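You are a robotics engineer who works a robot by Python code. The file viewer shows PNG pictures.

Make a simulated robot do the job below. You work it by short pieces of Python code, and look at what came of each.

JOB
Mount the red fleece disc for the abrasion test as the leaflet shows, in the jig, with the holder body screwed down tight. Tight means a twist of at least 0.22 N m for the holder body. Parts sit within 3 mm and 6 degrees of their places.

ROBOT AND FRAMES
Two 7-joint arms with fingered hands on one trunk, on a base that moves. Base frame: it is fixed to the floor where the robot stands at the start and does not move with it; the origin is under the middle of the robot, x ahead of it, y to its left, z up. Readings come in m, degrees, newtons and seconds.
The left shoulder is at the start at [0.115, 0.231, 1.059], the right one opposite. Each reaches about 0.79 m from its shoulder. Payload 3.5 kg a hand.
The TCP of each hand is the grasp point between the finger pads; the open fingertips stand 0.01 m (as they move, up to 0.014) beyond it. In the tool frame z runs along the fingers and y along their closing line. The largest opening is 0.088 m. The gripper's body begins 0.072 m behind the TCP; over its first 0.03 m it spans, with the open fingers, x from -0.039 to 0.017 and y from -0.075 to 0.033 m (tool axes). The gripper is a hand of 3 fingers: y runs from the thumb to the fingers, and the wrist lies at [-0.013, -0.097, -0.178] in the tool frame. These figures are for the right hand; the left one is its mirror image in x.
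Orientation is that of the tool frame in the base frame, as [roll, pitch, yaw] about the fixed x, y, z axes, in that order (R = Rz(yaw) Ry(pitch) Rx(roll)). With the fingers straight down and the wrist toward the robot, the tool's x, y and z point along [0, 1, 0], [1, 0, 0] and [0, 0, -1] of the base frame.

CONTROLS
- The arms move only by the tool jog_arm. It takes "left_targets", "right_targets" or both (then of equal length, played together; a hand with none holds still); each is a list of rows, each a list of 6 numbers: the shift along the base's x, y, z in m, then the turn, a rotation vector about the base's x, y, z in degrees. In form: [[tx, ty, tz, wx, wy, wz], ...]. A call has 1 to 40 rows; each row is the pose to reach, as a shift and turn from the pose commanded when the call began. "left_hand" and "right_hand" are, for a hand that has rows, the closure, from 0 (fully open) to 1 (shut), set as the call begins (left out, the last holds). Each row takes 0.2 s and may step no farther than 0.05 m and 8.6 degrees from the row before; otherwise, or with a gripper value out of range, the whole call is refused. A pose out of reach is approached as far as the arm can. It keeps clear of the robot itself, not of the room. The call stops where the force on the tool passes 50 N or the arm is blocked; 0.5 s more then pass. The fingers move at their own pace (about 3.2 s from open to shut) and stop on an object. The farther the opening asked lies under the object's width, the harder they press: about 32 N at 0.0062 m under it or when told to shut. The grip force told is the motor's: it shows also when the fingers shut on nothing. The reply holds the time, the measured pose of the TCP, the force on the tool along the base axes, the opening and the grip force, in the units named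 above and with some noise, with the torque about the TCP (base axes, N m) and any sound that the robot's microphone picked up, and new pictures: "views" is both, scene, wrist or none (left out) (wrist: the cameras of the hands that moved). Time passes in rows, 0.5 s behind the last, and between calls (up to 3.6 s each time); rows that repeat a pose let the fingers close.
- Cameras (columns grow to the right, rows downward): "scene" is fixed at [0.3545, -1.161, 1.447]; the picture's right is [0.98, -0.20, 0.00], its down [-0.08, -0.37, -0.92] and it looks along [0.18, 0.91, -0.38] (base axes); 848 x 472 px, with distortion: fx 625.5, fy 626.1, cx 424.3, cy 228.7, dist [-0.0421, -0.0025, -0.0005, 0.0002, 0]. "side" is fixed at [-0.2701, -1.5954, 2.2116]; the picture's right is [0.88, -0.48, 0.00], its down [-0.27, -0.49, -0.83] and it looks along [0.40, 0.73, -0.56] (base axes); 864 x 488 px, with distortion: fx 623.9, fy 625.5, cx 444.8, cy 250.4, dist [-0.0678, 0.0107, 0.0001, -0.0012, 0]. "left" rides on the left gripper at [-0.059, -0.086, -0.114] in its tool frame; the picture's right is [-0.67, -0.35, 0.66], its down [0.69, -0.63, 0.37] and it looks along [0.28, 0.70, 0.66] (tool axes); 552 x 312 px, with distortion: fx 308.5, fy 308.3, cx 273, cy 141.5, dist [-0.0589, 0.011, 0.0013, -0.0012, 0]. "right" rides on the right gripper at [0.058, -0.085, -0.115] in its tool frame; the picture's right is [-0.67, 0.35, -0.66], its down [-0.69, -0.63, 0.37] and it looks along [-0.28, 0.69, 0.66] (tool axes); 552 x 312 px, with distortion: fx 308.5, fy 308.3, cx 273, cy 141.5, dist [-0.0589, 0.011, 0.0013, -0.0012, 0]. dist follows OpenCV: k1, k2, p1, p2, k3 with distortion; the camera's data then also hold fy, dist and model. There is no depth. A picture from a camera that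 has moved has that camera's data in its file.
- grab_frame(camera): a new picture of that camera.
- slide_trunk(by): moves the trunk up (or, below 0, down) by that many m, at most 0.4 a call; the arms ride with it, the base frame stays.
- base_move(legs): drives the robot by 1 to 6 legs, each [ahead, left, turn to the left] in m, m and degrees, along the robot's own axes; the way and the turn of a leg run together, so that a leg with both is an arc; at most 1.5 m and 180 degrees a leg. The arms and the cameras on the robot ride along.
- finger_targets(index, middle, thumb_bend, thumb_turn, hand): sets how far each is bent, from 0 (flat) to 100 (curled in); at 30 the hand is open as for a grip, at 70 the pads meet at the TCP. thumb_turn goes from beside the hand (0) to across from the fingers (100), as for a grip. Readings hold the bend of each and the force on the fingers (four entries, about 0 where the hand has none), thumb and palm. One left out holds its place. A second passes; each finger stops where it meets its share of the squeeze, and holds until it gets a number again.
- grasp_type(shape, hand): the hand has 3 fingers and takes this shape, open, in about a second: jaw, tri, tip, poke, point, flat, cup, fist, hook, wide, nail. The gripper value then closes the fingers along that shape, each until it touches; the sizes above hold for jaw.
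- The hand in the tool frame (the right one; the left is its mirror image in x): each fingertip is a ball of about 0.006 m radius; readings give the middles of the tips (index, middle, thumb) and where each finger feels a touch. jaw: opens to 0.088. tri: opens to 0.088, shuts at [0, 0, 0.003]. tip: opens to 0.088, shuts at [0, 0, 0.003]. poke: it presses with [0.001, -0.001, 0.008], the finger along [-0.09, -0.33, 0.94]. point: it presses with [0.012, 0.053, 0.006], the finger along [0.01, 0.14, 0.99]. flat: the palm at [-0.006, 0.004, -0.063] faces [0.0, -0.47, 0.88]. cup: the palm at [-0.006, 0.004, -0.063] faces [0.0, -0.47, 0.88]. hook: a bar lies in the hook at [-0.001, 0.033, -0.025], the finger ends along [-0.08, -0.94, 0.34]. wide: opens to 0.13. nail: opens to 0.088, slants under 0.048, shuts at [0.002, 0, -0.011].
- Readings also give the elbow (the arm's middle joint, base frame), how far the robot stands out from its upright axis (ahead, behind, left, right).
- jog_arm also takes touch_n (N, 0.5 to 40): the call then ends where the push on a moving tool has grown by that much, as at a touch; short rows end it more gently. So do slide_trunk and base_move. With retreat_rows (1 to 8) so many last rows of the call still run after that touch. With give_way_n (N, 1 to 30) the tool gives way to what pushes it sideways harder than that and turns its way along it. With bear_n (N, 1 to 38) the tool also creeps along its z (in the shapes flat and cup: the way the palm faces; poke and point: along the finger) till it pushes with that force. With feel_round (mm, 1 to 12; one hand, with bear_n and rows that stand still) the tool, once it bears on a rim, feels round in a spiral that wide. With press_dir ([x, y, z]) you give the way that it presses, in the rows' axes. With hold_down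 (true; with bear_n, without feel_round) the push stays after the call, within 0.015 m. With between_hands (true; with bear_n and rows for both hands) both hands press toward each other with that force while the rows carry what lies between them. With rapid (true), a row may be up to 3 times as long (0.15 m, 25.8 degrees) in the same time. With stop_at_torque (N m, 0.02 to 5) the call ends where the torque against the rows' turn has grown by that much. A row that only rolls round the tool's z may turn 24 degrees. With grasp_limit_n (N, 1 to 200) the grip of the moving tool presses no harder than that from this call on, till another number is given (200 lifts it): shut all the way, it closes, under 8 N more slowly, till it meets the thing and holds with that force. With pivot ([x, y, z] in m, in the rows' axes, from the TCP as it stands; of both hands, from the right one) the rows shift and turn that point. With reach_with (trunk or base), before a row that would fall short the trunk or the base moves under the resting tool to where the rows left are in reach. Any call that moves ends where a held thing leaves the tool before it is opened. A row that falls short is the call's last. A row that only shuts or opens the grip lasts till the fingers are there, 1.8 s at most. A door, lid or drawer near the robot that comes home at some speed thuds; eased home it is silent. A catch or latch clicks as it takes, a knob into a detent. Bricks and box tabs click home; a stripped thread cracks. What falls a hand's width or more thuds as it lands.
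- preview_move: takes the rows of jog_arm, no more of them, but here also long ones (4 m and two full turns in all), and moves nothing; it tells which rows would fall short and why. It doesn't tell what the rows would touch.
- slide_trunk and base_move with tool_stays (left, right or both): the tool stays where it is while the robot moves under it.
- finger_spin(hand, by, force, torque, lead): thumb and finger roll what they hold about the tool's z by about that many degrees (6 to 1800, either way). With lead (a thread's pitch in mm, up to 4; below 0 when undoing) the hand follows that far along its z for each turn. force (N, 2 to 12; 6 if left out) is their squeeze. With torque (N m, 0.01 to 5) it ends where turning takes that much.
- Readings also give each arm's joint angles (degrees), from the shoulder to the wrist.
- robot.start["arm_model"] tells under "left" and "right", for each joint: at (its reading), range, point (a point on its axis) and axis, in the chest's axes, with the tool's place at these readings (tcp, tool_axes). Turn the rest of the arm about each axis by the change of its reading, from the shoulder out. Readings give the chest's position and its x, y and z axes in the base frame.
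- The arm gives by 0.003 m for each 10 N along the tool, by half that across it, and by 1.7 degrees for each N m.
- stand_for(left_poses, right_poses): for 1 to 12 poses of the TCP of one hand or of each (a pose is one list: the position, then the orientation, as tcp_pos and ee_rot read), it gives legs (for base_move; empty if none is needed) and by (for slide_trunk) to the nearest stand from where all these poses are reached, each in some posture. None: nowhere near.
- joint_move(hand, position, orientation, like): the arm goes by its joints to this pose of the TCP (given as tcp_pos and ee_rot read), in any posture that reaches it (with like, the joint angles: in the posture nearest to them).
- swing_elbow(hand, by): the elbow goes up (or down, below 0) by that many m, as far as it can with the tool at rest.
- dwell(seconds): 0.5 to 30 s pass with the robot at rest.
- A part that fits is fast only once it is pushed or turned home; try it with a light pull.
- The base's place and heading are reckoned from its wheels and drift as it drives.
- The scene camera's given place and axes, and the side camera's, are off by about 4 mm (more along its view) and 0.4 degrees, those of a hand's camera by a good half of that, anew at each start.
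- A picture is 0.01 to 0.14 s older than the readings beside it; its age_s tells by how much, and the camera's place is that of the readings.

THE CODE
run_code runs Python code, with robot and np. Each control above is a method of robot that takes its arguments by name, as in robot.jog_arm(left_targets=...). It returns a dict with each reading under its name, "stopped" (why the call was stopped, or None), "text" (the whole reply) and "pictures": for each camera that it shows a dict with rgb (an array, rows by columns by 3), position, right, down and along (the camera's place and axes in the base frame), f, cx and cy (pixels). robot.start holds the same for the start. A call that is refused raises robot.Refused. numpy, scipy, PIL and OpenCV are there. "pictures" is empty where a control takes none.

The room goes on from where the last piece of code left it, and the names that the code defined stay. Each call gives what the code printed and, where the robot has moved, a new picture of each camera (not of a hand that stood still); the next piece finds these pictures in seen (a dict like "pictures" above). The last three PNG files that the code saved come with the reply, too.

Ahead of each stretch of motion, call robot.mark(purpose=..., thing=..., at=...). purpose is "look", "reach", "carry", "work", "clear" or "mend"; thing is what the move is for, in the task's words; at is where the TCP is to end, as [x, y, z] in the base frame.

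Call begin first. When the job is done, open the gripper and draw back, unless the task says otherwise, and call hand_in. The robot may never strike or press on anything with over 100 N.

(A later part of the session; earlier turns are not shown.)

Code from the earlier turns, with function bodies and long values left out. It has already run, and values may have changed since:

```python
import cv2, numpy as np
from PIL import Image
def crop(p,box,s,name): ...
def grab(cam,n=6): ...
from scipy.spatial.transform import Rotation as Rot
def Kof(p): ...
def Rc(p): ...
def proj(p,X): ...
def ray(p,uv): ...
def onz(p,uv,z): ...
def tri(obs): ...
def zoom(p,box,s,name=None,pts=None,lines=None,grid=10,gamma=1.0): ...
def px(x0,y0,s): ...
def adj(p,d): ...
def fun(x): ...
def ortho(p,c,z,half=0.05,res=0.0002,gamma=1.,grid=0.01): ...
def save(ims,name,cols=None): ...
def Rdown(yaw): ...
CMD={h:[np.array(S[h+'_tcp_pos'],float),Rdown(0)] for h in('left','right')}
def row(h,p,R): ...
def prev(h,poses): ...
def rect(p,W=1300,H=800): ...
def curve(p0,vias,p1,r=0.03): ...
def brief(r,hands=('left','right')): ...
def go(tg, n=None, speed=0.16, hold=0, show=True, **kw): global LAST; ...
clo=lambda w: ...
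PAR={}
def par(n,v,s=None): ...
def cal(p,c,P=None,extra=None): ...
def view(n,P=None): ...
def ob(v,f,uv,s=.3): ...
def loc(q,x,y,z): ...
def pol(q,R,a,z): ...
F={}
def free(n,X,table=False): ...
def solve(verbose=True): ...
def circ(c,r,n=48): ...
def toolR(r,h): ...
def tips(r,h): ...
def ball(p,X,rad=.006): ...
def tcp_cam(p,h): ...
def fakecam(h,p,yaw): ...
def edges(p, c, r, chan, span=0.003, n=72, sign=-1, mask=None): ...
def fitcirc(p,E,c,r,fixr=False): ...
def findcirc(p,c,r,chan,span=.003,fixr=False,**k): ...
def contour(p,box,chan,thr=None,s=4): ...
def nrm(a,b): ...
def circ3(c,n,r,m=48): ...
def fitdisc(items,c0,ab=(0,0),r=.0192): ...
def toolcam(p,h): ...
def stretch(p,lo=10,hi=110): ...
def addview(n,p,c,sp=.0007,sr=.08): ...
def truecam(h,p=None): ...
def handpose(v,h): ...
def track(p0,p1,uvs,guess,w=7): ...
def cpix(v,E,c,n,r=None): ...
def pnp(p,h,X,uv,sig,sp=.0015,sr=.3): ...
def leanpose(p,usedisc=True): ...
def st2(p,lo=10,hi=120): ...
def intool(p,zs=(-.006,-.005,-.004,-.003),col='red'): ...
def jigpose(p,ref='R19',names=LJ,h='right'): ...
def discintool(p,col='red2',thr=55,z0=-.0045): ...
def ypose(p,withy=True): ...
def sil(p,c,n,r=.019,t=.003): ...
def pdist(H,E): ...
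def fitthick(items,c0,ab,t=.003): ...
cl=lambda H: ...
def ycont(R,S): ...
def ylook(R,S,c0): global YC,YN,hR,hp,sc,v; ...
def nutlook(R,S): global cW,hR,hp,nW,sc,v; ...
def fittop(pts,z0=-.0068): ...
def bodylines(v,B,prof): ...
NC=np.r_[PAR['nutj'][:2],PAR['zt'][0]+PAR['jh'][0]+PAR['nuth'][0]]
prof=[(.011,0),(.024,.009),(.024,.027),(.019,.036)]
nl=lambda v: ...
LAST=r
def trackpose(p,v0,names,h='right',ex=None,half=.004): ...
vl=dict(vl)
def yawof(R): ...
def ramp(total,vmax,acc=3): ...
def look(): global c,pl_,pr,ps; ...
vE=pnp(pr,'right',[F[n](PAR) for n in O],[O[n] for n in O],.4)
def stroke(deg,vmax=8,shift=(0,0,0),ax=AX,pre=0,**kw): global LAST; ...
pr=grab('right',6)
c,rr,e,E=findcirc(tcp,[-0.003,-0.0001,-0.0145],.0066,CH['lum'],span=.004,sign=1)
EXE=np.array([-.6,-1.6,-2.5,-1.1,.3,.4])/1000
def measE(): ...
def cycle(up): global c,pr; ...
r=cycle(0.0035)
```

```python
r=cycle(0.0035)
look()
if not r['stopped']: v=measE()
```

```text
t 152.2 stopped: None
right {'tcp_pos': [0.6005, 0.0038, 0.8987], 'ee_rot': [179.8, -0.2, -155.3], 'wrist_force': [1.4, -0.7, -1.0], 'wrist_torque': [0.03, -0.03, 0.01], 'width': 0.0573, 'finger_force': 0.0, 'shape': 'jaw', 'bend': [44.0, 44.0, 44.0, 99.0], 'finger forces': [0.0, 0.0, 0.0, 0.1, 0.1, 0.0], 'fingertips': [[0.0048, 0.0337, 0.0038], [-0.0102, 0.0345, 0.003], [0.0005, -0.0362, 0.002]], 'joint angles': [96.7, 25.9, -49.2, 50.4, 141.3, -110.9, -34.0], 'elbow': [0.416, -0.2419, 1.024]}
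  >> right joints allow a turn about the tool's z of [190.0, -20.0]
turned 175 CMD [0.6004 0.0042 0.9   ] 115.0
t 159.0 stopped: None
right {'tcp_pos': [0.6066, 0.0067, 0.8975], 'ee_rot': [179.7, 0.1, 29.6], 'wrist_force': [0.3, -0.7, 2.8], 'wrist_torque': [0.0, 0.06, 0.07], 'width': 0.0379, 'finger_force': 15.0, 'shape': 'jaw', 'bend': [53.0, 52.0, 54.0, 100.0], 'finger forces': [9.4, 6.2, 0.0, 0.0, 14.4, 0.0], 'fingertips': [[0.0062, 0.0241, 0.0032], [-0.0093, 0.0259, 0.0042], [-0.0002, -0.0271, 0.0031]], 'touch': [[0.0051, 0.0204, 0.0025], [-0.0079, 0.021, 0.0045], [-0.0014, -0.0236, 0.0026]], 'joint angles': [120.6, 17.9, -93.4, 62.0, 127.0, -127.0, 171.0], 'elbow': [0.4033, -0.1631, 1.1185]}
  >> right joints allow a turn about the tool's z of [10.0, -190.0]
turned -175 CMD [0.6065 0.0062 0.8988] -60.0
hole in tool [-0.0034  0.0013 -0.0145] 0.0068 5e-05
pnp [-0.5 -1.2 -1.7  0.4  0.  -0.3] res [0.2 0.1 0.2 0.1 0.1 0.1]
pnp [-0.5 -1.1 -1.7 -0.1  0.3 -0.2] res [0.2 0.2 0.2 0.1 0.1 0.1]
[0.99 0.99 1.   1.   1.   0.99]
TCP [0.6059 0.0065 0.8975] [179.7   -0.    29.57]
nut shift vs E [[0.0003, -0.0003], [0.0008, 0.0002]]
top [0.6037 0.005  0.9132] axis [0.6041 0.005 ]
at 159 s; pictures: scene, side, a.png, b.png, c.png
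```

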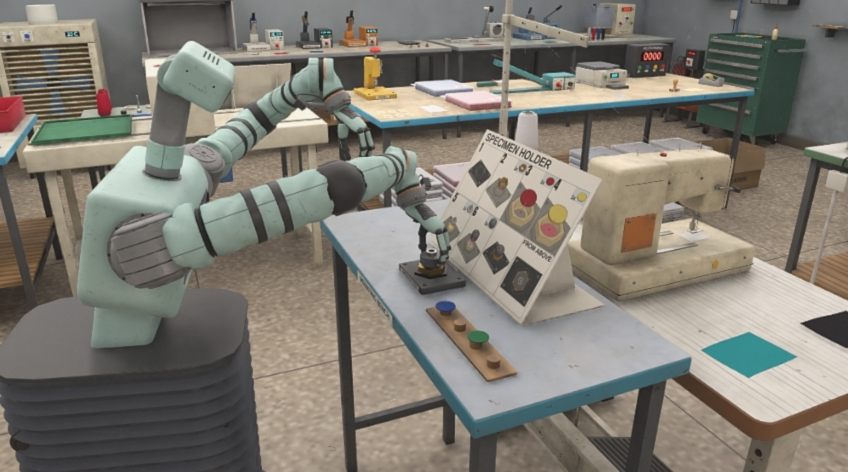

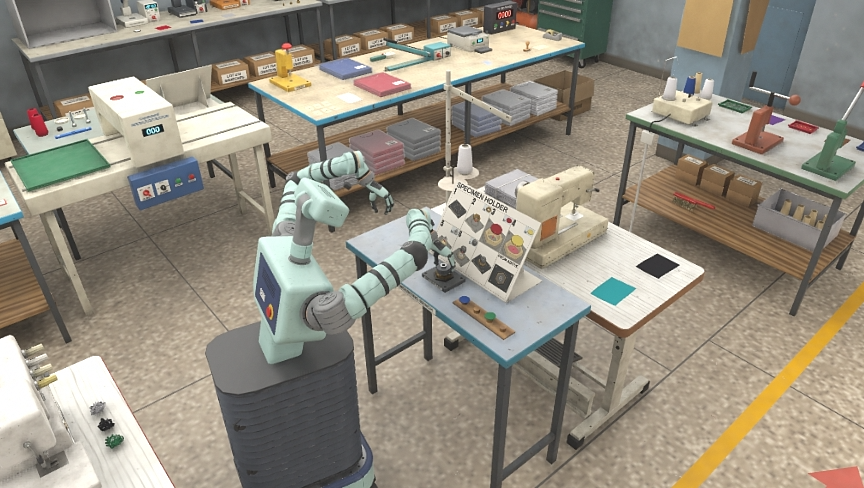

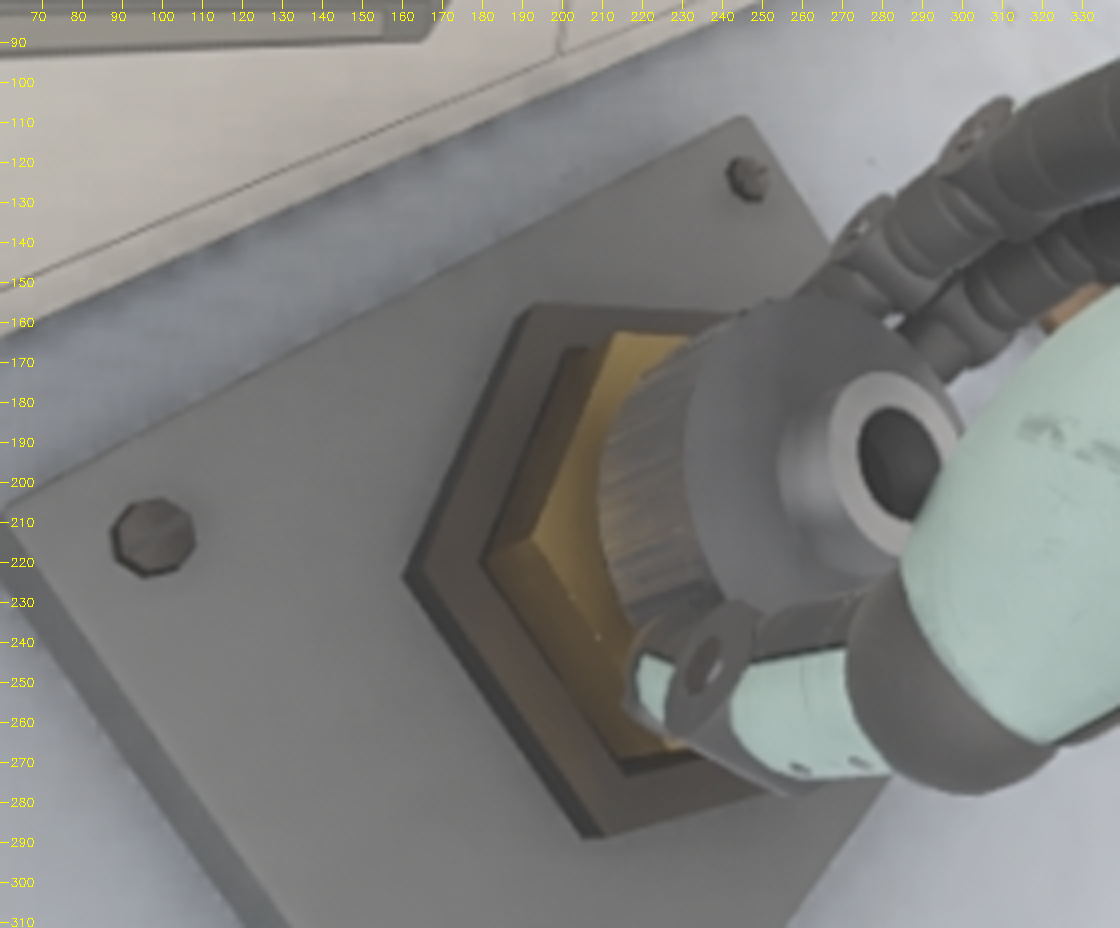

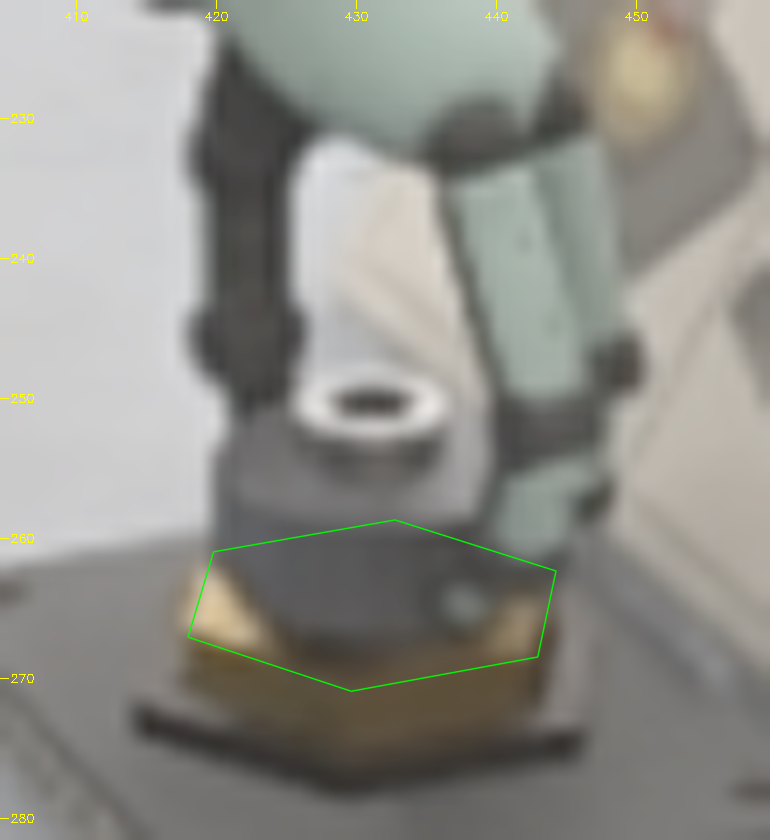

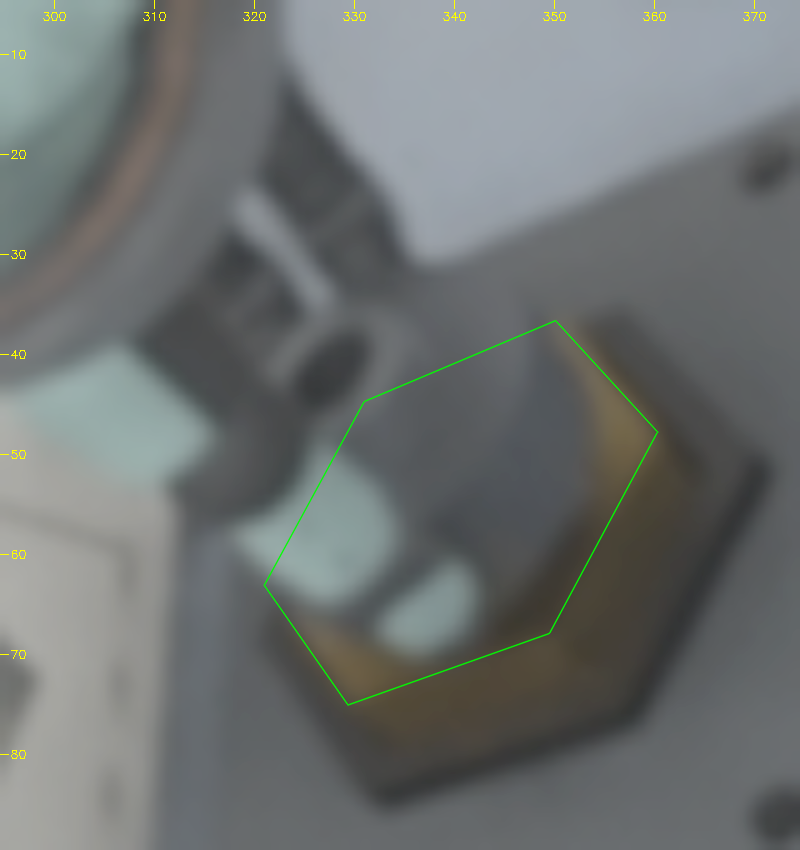

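```python
robot.mark(purpose='reach',thing='holder body',at=[0.6007,0.0066,0.901])
r=stroke(130,vmax=8.4,shift=(0,0,.002),pre=1,right_hand=float(clo(.058)))
if not r['stopped']:
    robot.mark(purpose='work',thing='holder body',at=[0.604,0.008,0.898])
    r=stroke(-130,vmax=4.2,pre=1,right_hand=1.0,grasp_limit_n=22,bear_n=4,stop_at_torque=0.29)
look()
```

```text
t 164.2 stopped: None
right {'tcp_pos': [0.6012, 0.0061, 0.8987], 'ee_rot': [180.0, 0.1, 159.8], 'wrist_force': [0.7, -0.2, 0.1], 'wrist_torque': [-0.01, 0.0, 0.03], 'width': 0.0592, 'finger_force': 0.1, 'shape': 'jaw', 'bend': [44.0, 44.0, 43.0, 99.0], 'finger forces': [0.1, 0.0, 0.1, 0.0, 0.0, 0.1], 'fingertips': [[0.0052, 0.0348, 0.0038], [-0.0084, 0.0358, 0.004], [-0.0003, -0.0362, 0.0028]], 'joint angles': [92.1, 39.6, -55.7, 81.5, 110.4, -77.6, 10.2], 'elbow': [0.4018, -0.3156, 1.0231]}
  >> right joints allow a turn about the tool's z of [140.0, -60.0]
turned 130 CMD [0.6007 0.0066 0.9   ] 70.0
t 172.7 stopped: None
right {'tcp_pos': [0.6082, 0.0066, 0.8968], 'ee_rot': [-180.0, -0.1, 29.9], 'wrist_force': [4.2, 1.4, 4.8], 'wrist_torque': [0.0, 0.04, 0.06], 'width': 0.0367, 'finger_force': 22.1, 'shape': 'jaw', 'bend': [53.0, 52.0, 55.0, 100.0], 'finger forces': [14.1, 8.2, 0.1, 0.1, 20.5, 0.1], 'fingertips': [[0.0052, 0.0253, 0.0023], [-0.0094, 0.0259, 0.0035], [0.0005, -0.0269, 0.0032]], 'touch': [[0.0053, 0.0221, 0.0029], [-0.008, 0.0235, 0.0029], [-0.0005, -0.0235, 0.0032]], 'joint angles': [120.7, 18.3, -93.6, 62.8, 126.5, -126.1, 170.5], 'elbow': [0.4018, -0.1647, 1.1209]}
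  >> right joints allow a turn about the tool's z of [10.0, -190.0]
turned -130 CMD [0.6065 0.0062 0.8981] -60.0
hole in tool [-0.0043  0.0019 -0.0145] 0.0069 5e-05
at 173 s; pictures: scene, side, a.png, b.png, c.png
```

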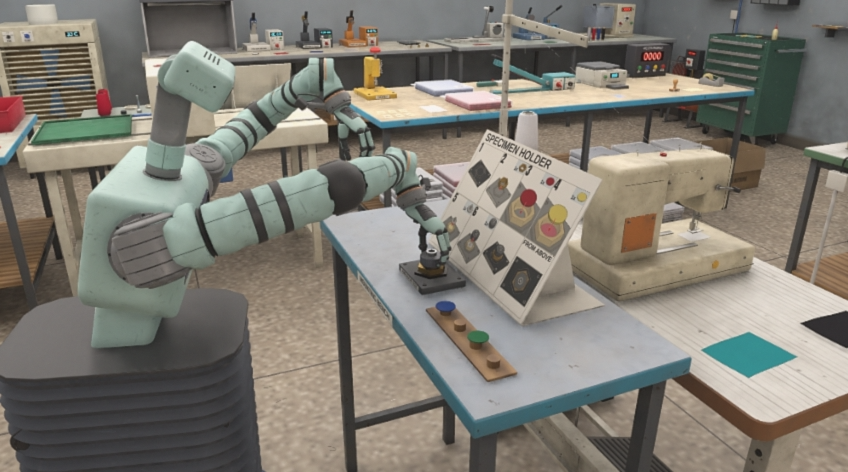

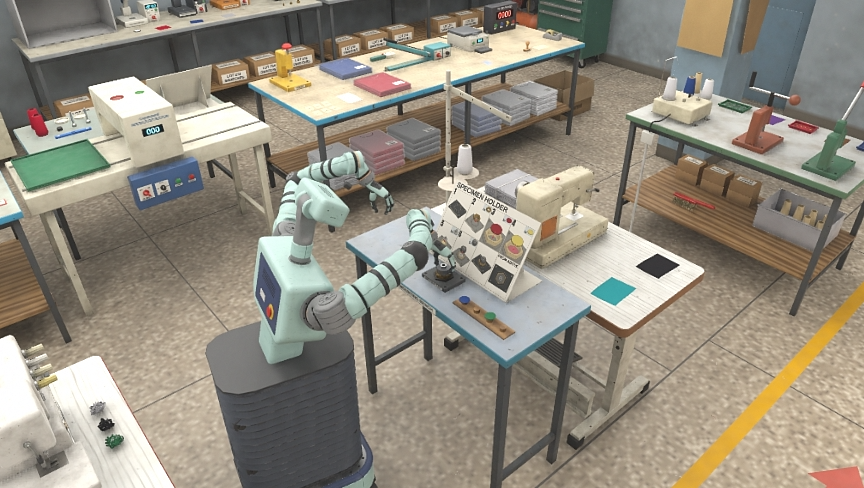

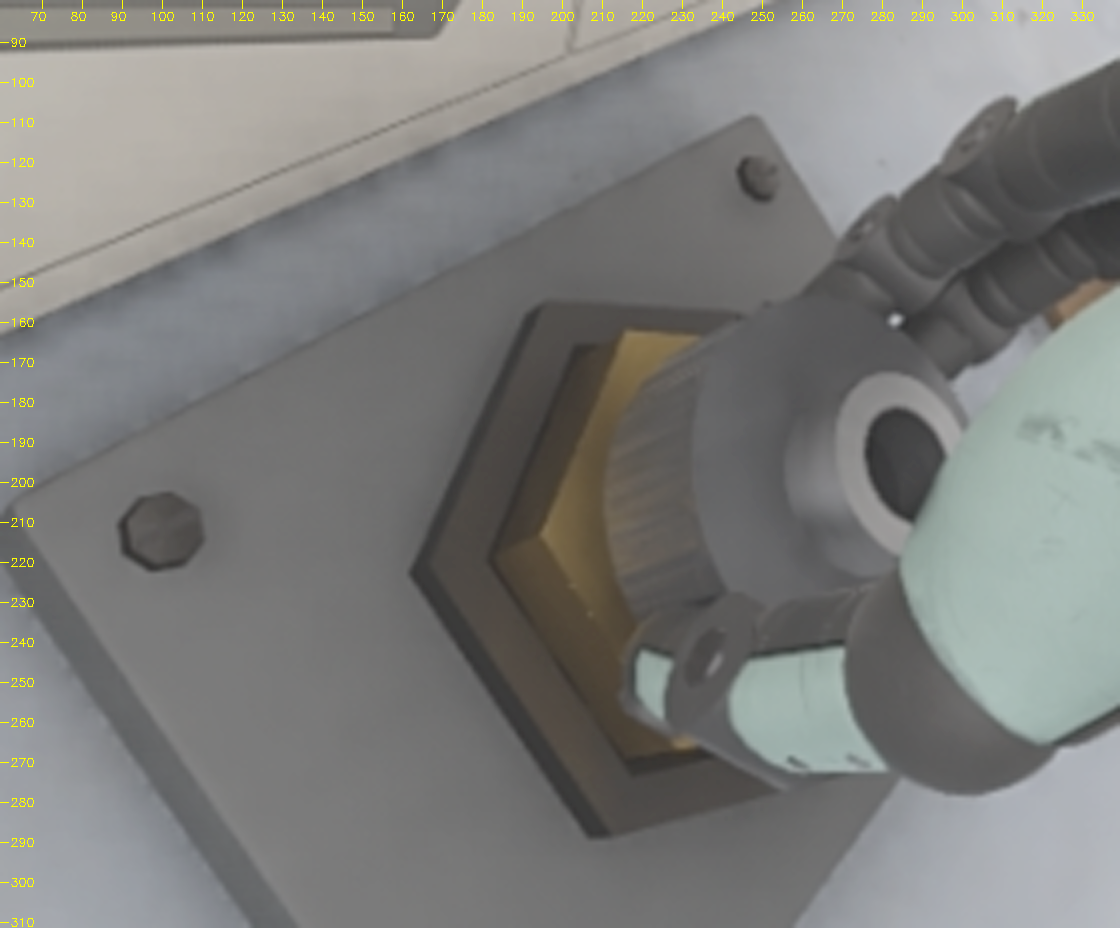

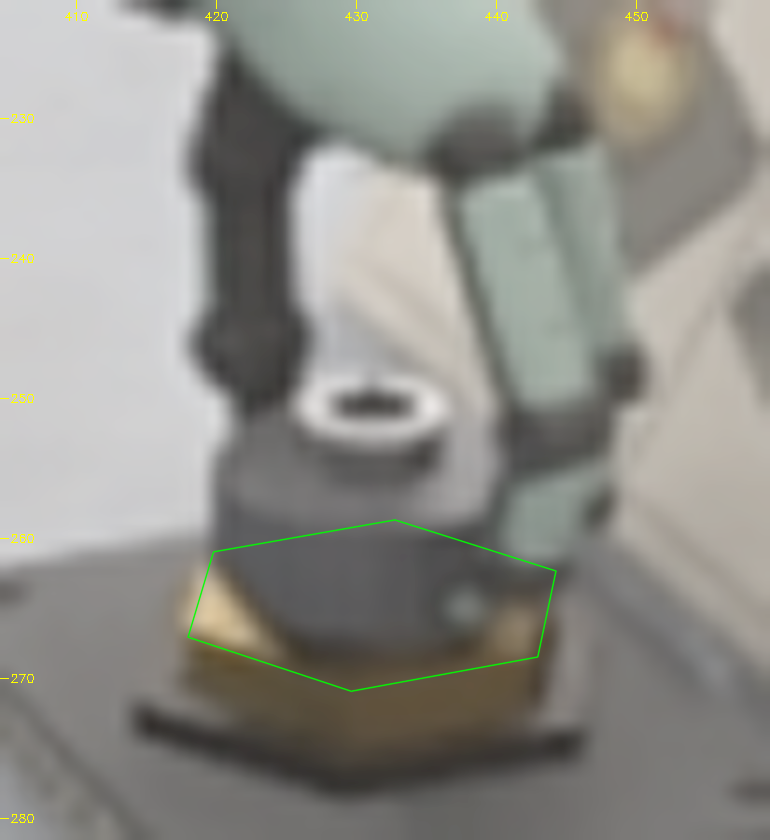

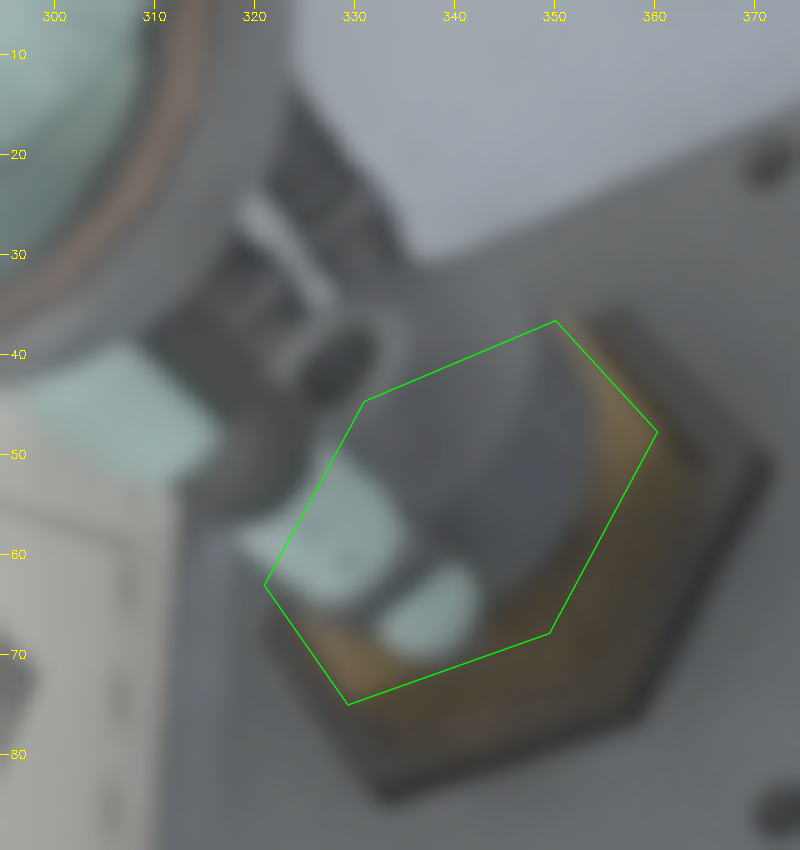

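```python
v=measE()
print([l for l in LAST['text'].split('\n') if not l.startswith(('left_','right_'))])
```

```text
pnp [-0.7 -0.7 -0.6 -0.8  0.1  2.2] res [0.3 0.1 0.2 0.1 0.1 0. ]
pnp [-0.7 -0.7 -0.9 -1.9  0.3  2.1] res [0.3 0.1 0.1 0.  0.2 0.1]
[0.99 0.99 1.   1.   1.   0.99]
TCP [0.6062 0.0067 0.8961] [ 1.7984e+02 -1.5000e-01  3.0030e+01]
nut shift vs E [[0.0003, -0.0003], [0.0008, 0.0002]]
top [0.6036 0.005  0.9125] axis [0.6041 0.005 ]
['time: 172.7', "right joints allow a turn about the tool's z of: [10.0, -190.0]", 'trunk travel left (down, up): [-0.131, 0.323]', 'robot x, y, heading: [-0.0001, -0.0018, 0.0]', 'stands out: [0.642, 0.236, 0.573, 0.301]', 'chest position: [0.0572, 0.0019, 1.0457]', 'chest axes: [[0.9612, -0.0005, -0.2759], [0.0, 1.0, -0.002], [0.2759, 0.0019, 0.9612]]']
at 173 s; pictures: none, as the robot has not moved
```

```python
robot.mark(purpose='reach',thing='holder body',at=[0.6004,0.0042,0.900])
r=stroke(175,vmax=8.4,shift=(0,0,.002),pre=1,right_hand=float(clo(.058)))
if not r['stopped']:
    robot.mark(purpose='work',thing='holder body',at=[0.604,0.008,0.897])
    r=stroke(-175,vmax=5,pre=1,right_hand=1.0,grasp_limit_n=22,bear_n=4,stop_at_torque=0.28)
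look()
```

```text
t 179.9 stopped: None
right {'tcp_pos': [0.6008, 0.0048, 0.897], 'ee_rot': [180.0, 0.0, -154.9], 'wrist_force': [-1.0, -1.3, 0.0], 'wrist_torque': [-0.03, 0.01, 0.03], 'width': 0.058, 'finger_force': 0.1, 'shape': 'jaw', 'bend': [44.0, 44.0, 43.0, 99.0], 'finger forces': [0.1, 0.1, 0.0, 0.0, 0.1, 0.0], 'fingertips': [[0.0046, 0.0349, 0.0031], [-0.0085, 0.0348, 0.0034], [0.0001, -0.0362, 0.0033]], 'joint angles': [96.8, 25.9, -49.9, 50.3, 141.6, -110.5, -34.8], 'elbow': [0.4171, -0.2412, 1.0273]}
  >> right joints allow a turn about the tool's z of [190.0, -20.0]
turned 175 CMD [0.6004 0.0042 0.8983] 115.0
t 188.5 stopped: stopped in row 29 (right hand): the torque grew by the amount asked; the commanded pose is now the measured one
right {'tcp_pos': [0.6054, 0.0094, 0.896], 'ee_rot': [179.9, -0.3, 75.7], 'wrist_force': [2.4, 1.0, 0.1], 'wrist_torque': [-0.04, 0.0, 0.27], 'width': 0.0344, 'finger_force': 21.7, 'shape': 'jaw', 'bend': [54.0, 52.0, 55.0, 100.0], 'finger forces': [15.5, 7.6, 0.0, 0.1, 19.1, 0.1], 'fingertips': [[0.0045, 0.0239, 0.0029], [-0.009, 0.0255, 0.0036], [0.0012, -0.0269, 0.0023]], 'touch': [[0.0056, 0.0212, 0.0032], [-0.0074, 0.0229, 0.0023], [-0.0002, -0.0239, 0.0017]], 'joint angles': [108.9, 32.9, -77.8, 87.9, 93.9, -107.7, 128.0], 'elbow': [0.414, -0.2538, 1.0891]}
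  >> right joints allow a turn about the tool's z of [60.0, -140.0]
  >> stopped in row 29 (right hand) the torque grew by the amount asked; the commanded pose is now the measured one
turned -129.1 CMD [0.6048 0.0081 0.8973] -14.1
hole in tool [-0.0038  0.0013 -0.0145] 0.0069 5e-05
at 189 s; pictures: scene, right, side, a.png, b.png, c.png
```

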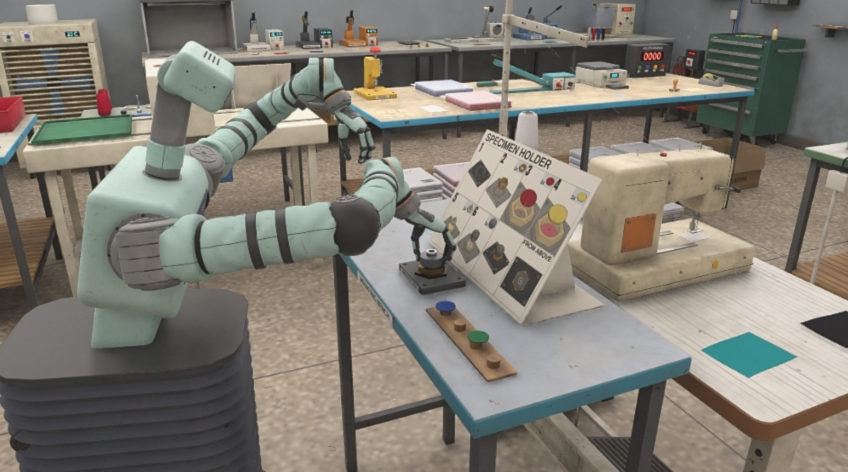

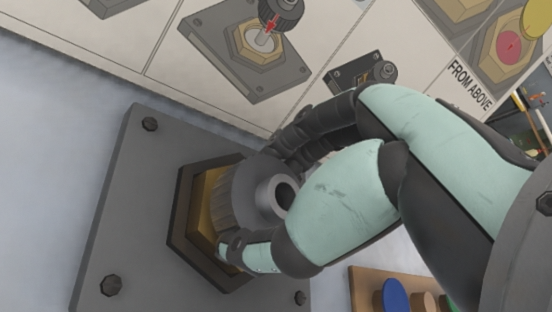

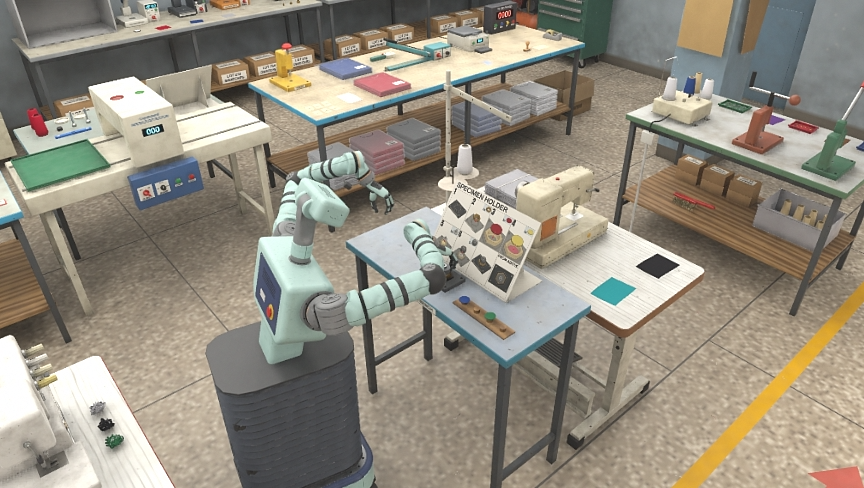

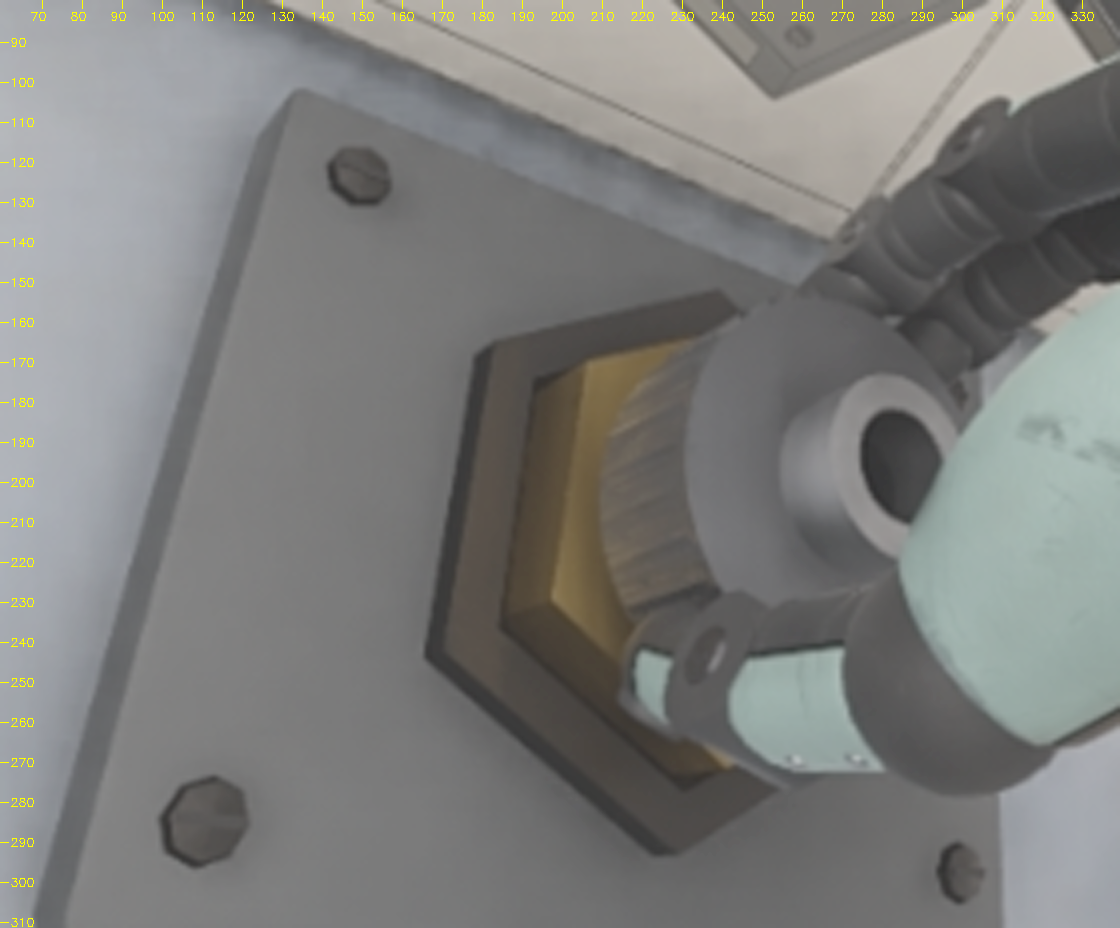

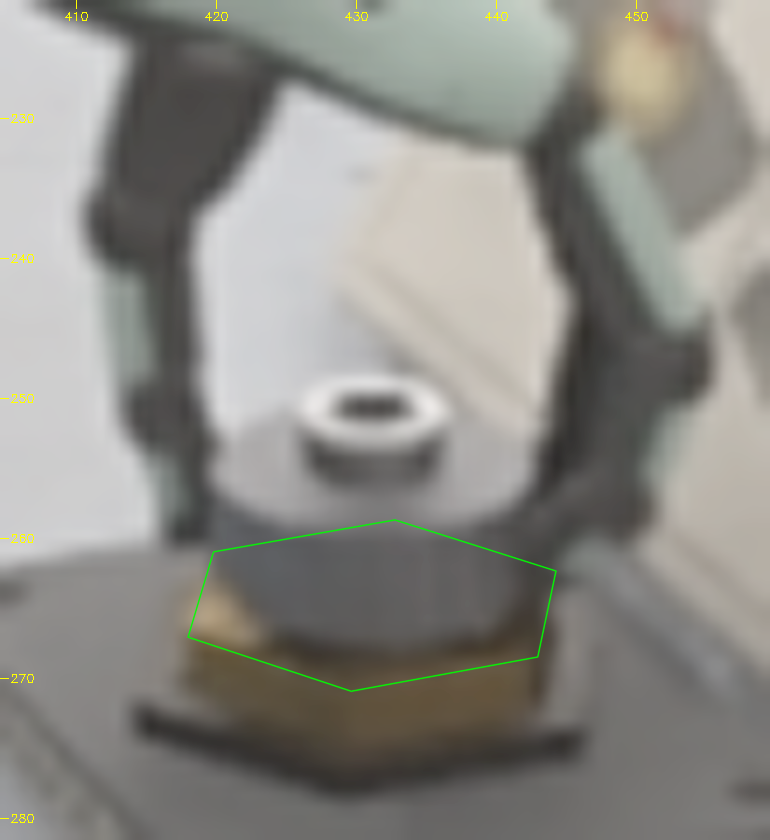

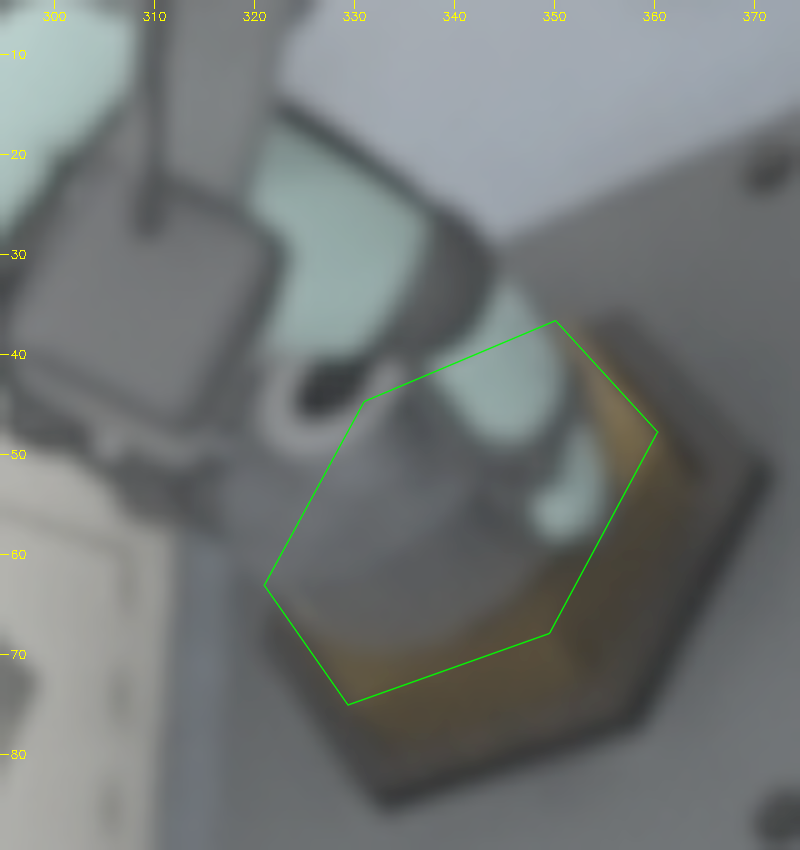

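```python
pr0=pr
robot.mark(purpose='work',thing='holder body',at=[0.6052,0.0079,0.897])
r=stroke(-12,vmax=1.5,bear_n=4,stop_at_torque=0.11)
look()
save([zoom(pr0,(195,150,255,245),9,gamma=.6),zoom(pr,(195,150,255,245),9,gamma=.6)],'c.png')
```

```text
t 191.0 stopped: None
right {'tcp_pos': [0.6063, 0.0096, 0.8964], 'ee_rot': [179.6, -0.3, 64.3], 'wrist_force': [1.9, 1.4, 5.0], 'wrist_torque': [0.0, 0.0, 0.32], 'width': 0.0345, 'finger_force': 21.9, 'shape': 'jaw', 'bend': [54.0, 52.0, 60.0, 100.0], 'finger forces': [14.4, 8.7, 0.0, 0.0, 20.0, 0.1], 'fingertips': [[0.0061, 0.0229, 0.0026], [-0.0093, 0.0262, 0.0031], [-0.0011, -0.0262, 0.0021]], 'touch': [[0.0052, 0.0209, 0.0029], [-0.0086, 0.0222, 0.0029], [-0.0012, -0.0227, 0.0021]], 'joint angles': [112.0, 29.5, -81.5, 83.2, 100.2, -113.6, 141.0], 'elbow': [0.4142, -0.2337, 1.1005]}
  >> right joints allow a turn about the tool's z of [50.0, -150.0]
turned -12 CMD [0.6054 0.0077 0.8977] -26.1
hole in tool [-0.0051  0.002  -0.0145] 0.0069 6e-05
at 191 s; pictures: scene, right, side, a.png, b.png, c.png
```

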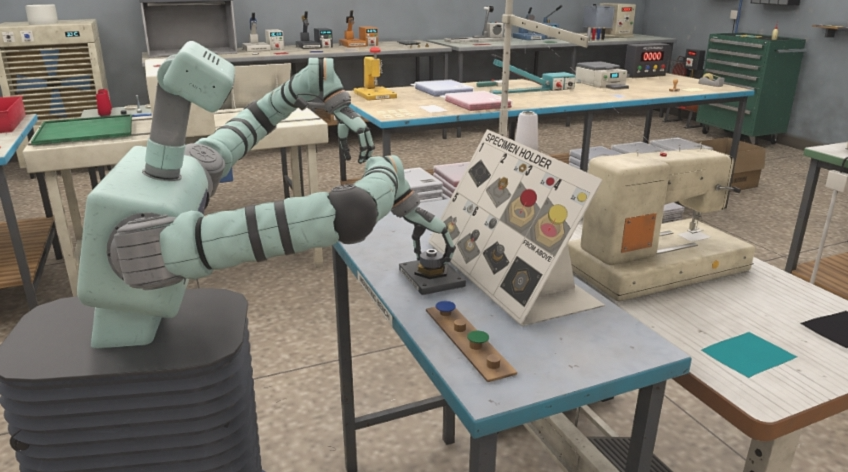

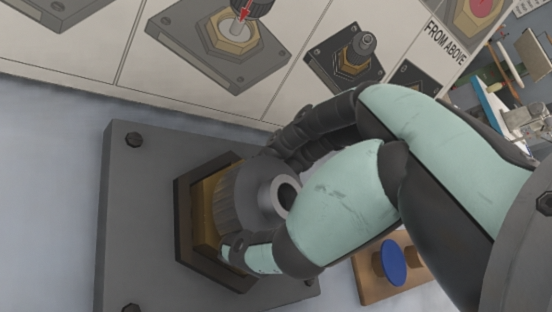

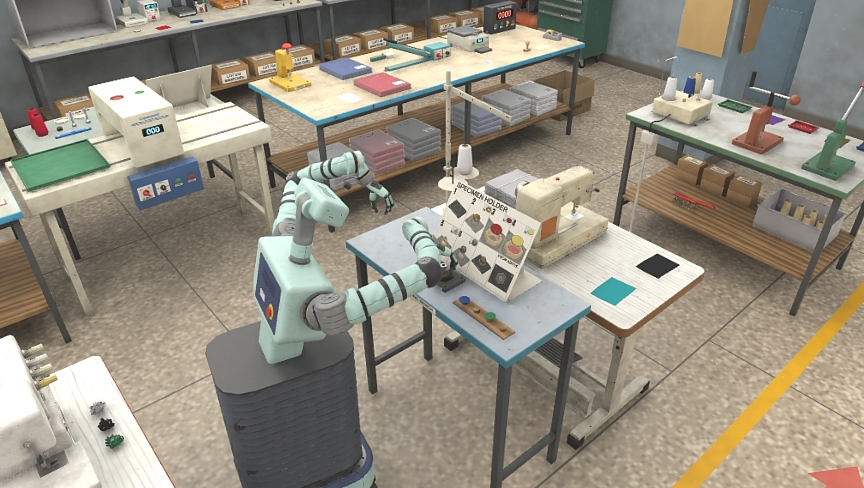

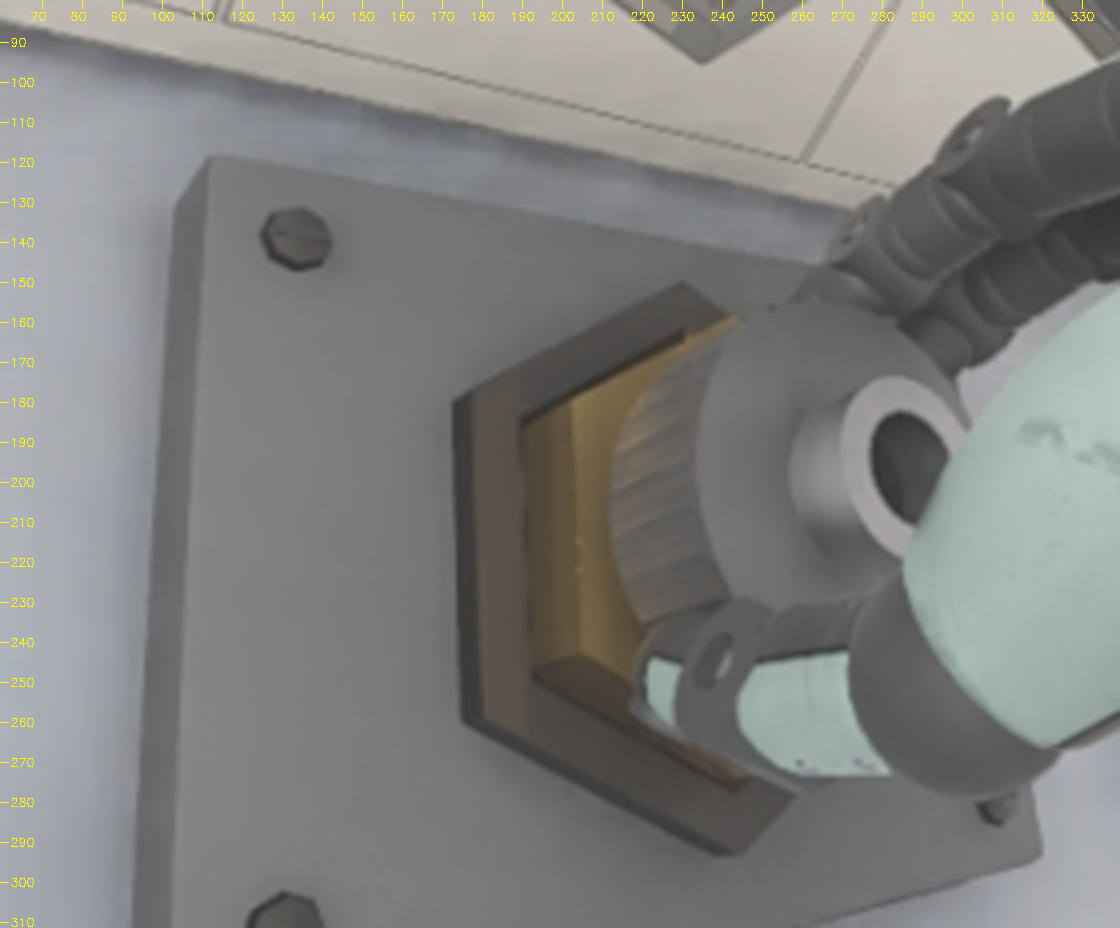

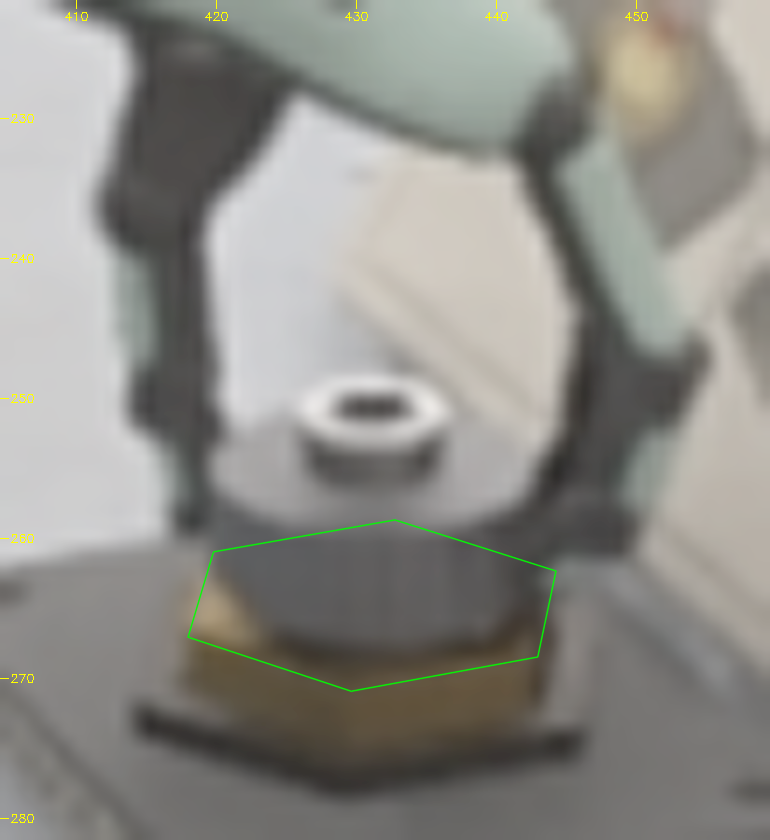

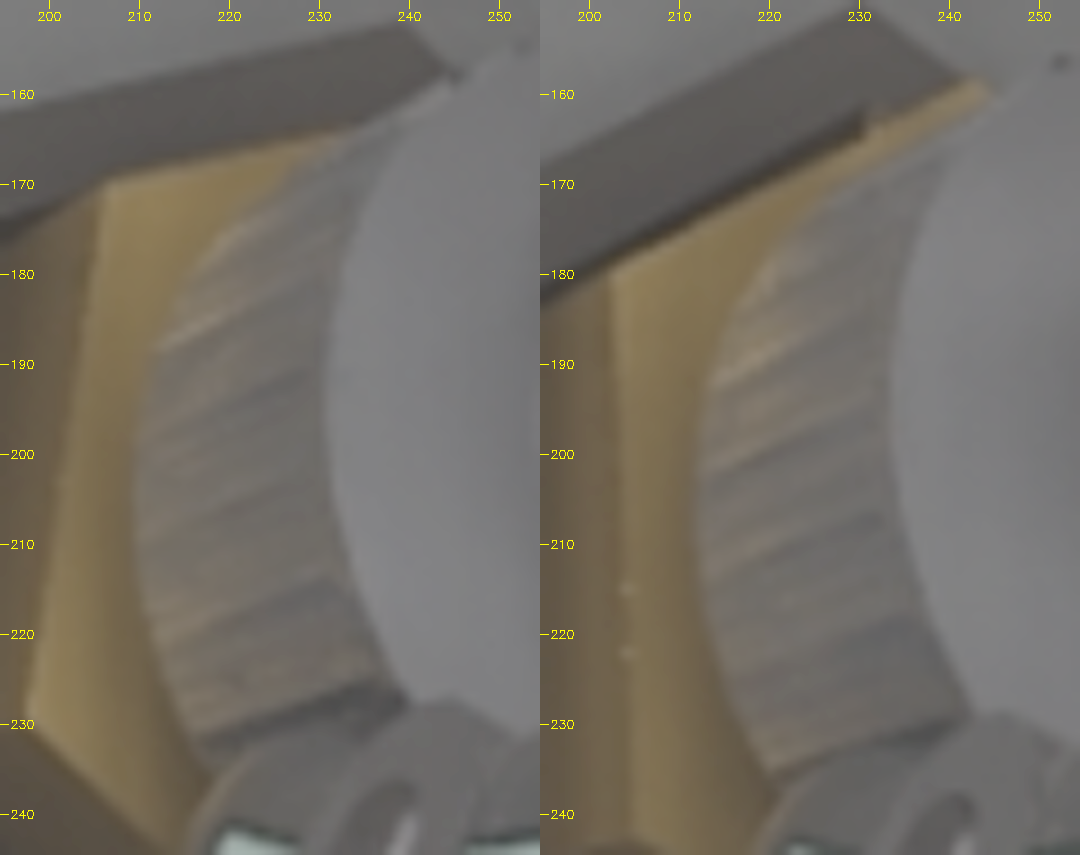

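```python
print([l for l in LAST['text'].split('\n') if 'sound' in l.lower() or 'crack' in l.lower()])
p0=CMD['right'][0].copy();p1=np.array([0.52,-0.10,1.02])
robot.mark(purpose='clear',thing='holder body',at=[float(x) for x in p1])
f,L=curve(p0,[p0+[0,0,0.075]],p1);n=11
us=[.5-.5*np.cos(np.pi*(i+1)/n) for i in range(n)]
rows=[[0.]*6]+[[float(x) for x in np.r_[f(u)-p0,0,0,50*max(0,(u-.15)/.85)]] for u in us]
r=robot.jog_arm(right_targets=rows,left_targets=[[0.]*6]*len(rows),right_hand=0.0,left_hand=0.0);LAST=r
CMD['right']=[p1,Rot.from_euler('z',50,degrees=True)*CMD['right'][1]]
brief(r)
pr=grab('right',8); pl_=grab('left',8); ps=grab('scene',8)
vl['rgb']=pl_['rgb'];vs=cal(ps,'scene');top=np.array([NC[0],NC[1],0.912])
Image.fromarray(cv2.resize(pr['rgb'],None,fx=2.5,fy=2.5,interpolation=cv2.INTER_CUBIC)).save('a.png')
zoom(vs,(405,232,460,282),14,name='b.png',gamma=.7,lines=nl(vs)[2:]+bodylines(vs,top,prof[:3]));zoom(vl,(295,5,395,120),8,name='c.png',gamma=.7,lines=nl(vl)[2:]+bodylines(vl,top,prof[:2]));
```

```text
[]
t 196.9 stopped: None
left {'tcp_pos': [0.4699, 0.2289, 1.0601], 'ee_rot': [-179.9, -0.2, 48.4], 'wrist_force': [0.0, 0.6, -0.5], 'wrist_torque': [0.01, -0.01, 0.02], 'width': 0.085, 'finger_force': 0.0, 'shape': 'jaw', 'bend': [31.0, 30.0, 33.0, 97.0], 'finger forces': [0.1, 0.0, 0.0, 0.0, 0.0, 0.0], 'fingertips': [[-0.0057, 0.0494, 0.0017], [0.009, 0.0497, 0.0029], [0.0003, -0.049, 0.001]], 'joint angles': [81.5, 89.1, -27.0, 117.7, 134.4, -95.3, 43.3], 'elbow': [0.2441, 0.5036, 1.1051]}
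right {'tcp_pos': [0.5215, -0.098, 1.0156], 'ee_rot': [-179.9, -0.4, 113.6], 'wrist_force': [0.7, -0.1, -0.4], 'wrist_torque': [0.03, 0.02, 0.0], 'width': 0.0812, 'finger_force': 0.1, 'shape': 'jaw', 'bend': [32.0, 30.0, 34.0, 98.0], 'finger forces': [0.0, 0.0, 0.0, 0.0, 0.1, 0.0], 'fingertips': [[0.0046, 0.0467, 0.0034], [-0.0099, 0.0505, 0.0027], [-0.0006, -0.0506, 0.0014]], 'joint angles': [102.5, 65.2, -53.9, 116.5, 109.6, -98.6, 83.1], 'elbow': [0.3513, -0.4139, 1.1122]}
  >> left joints allow a turn about the tool's z of [50.0, -120.0]
  >> right joints allow a turn about the tool's z of [100.0, -90.0]
at 206 s; pictures: scene, right, left, side, a.png, b.png, c.png
```

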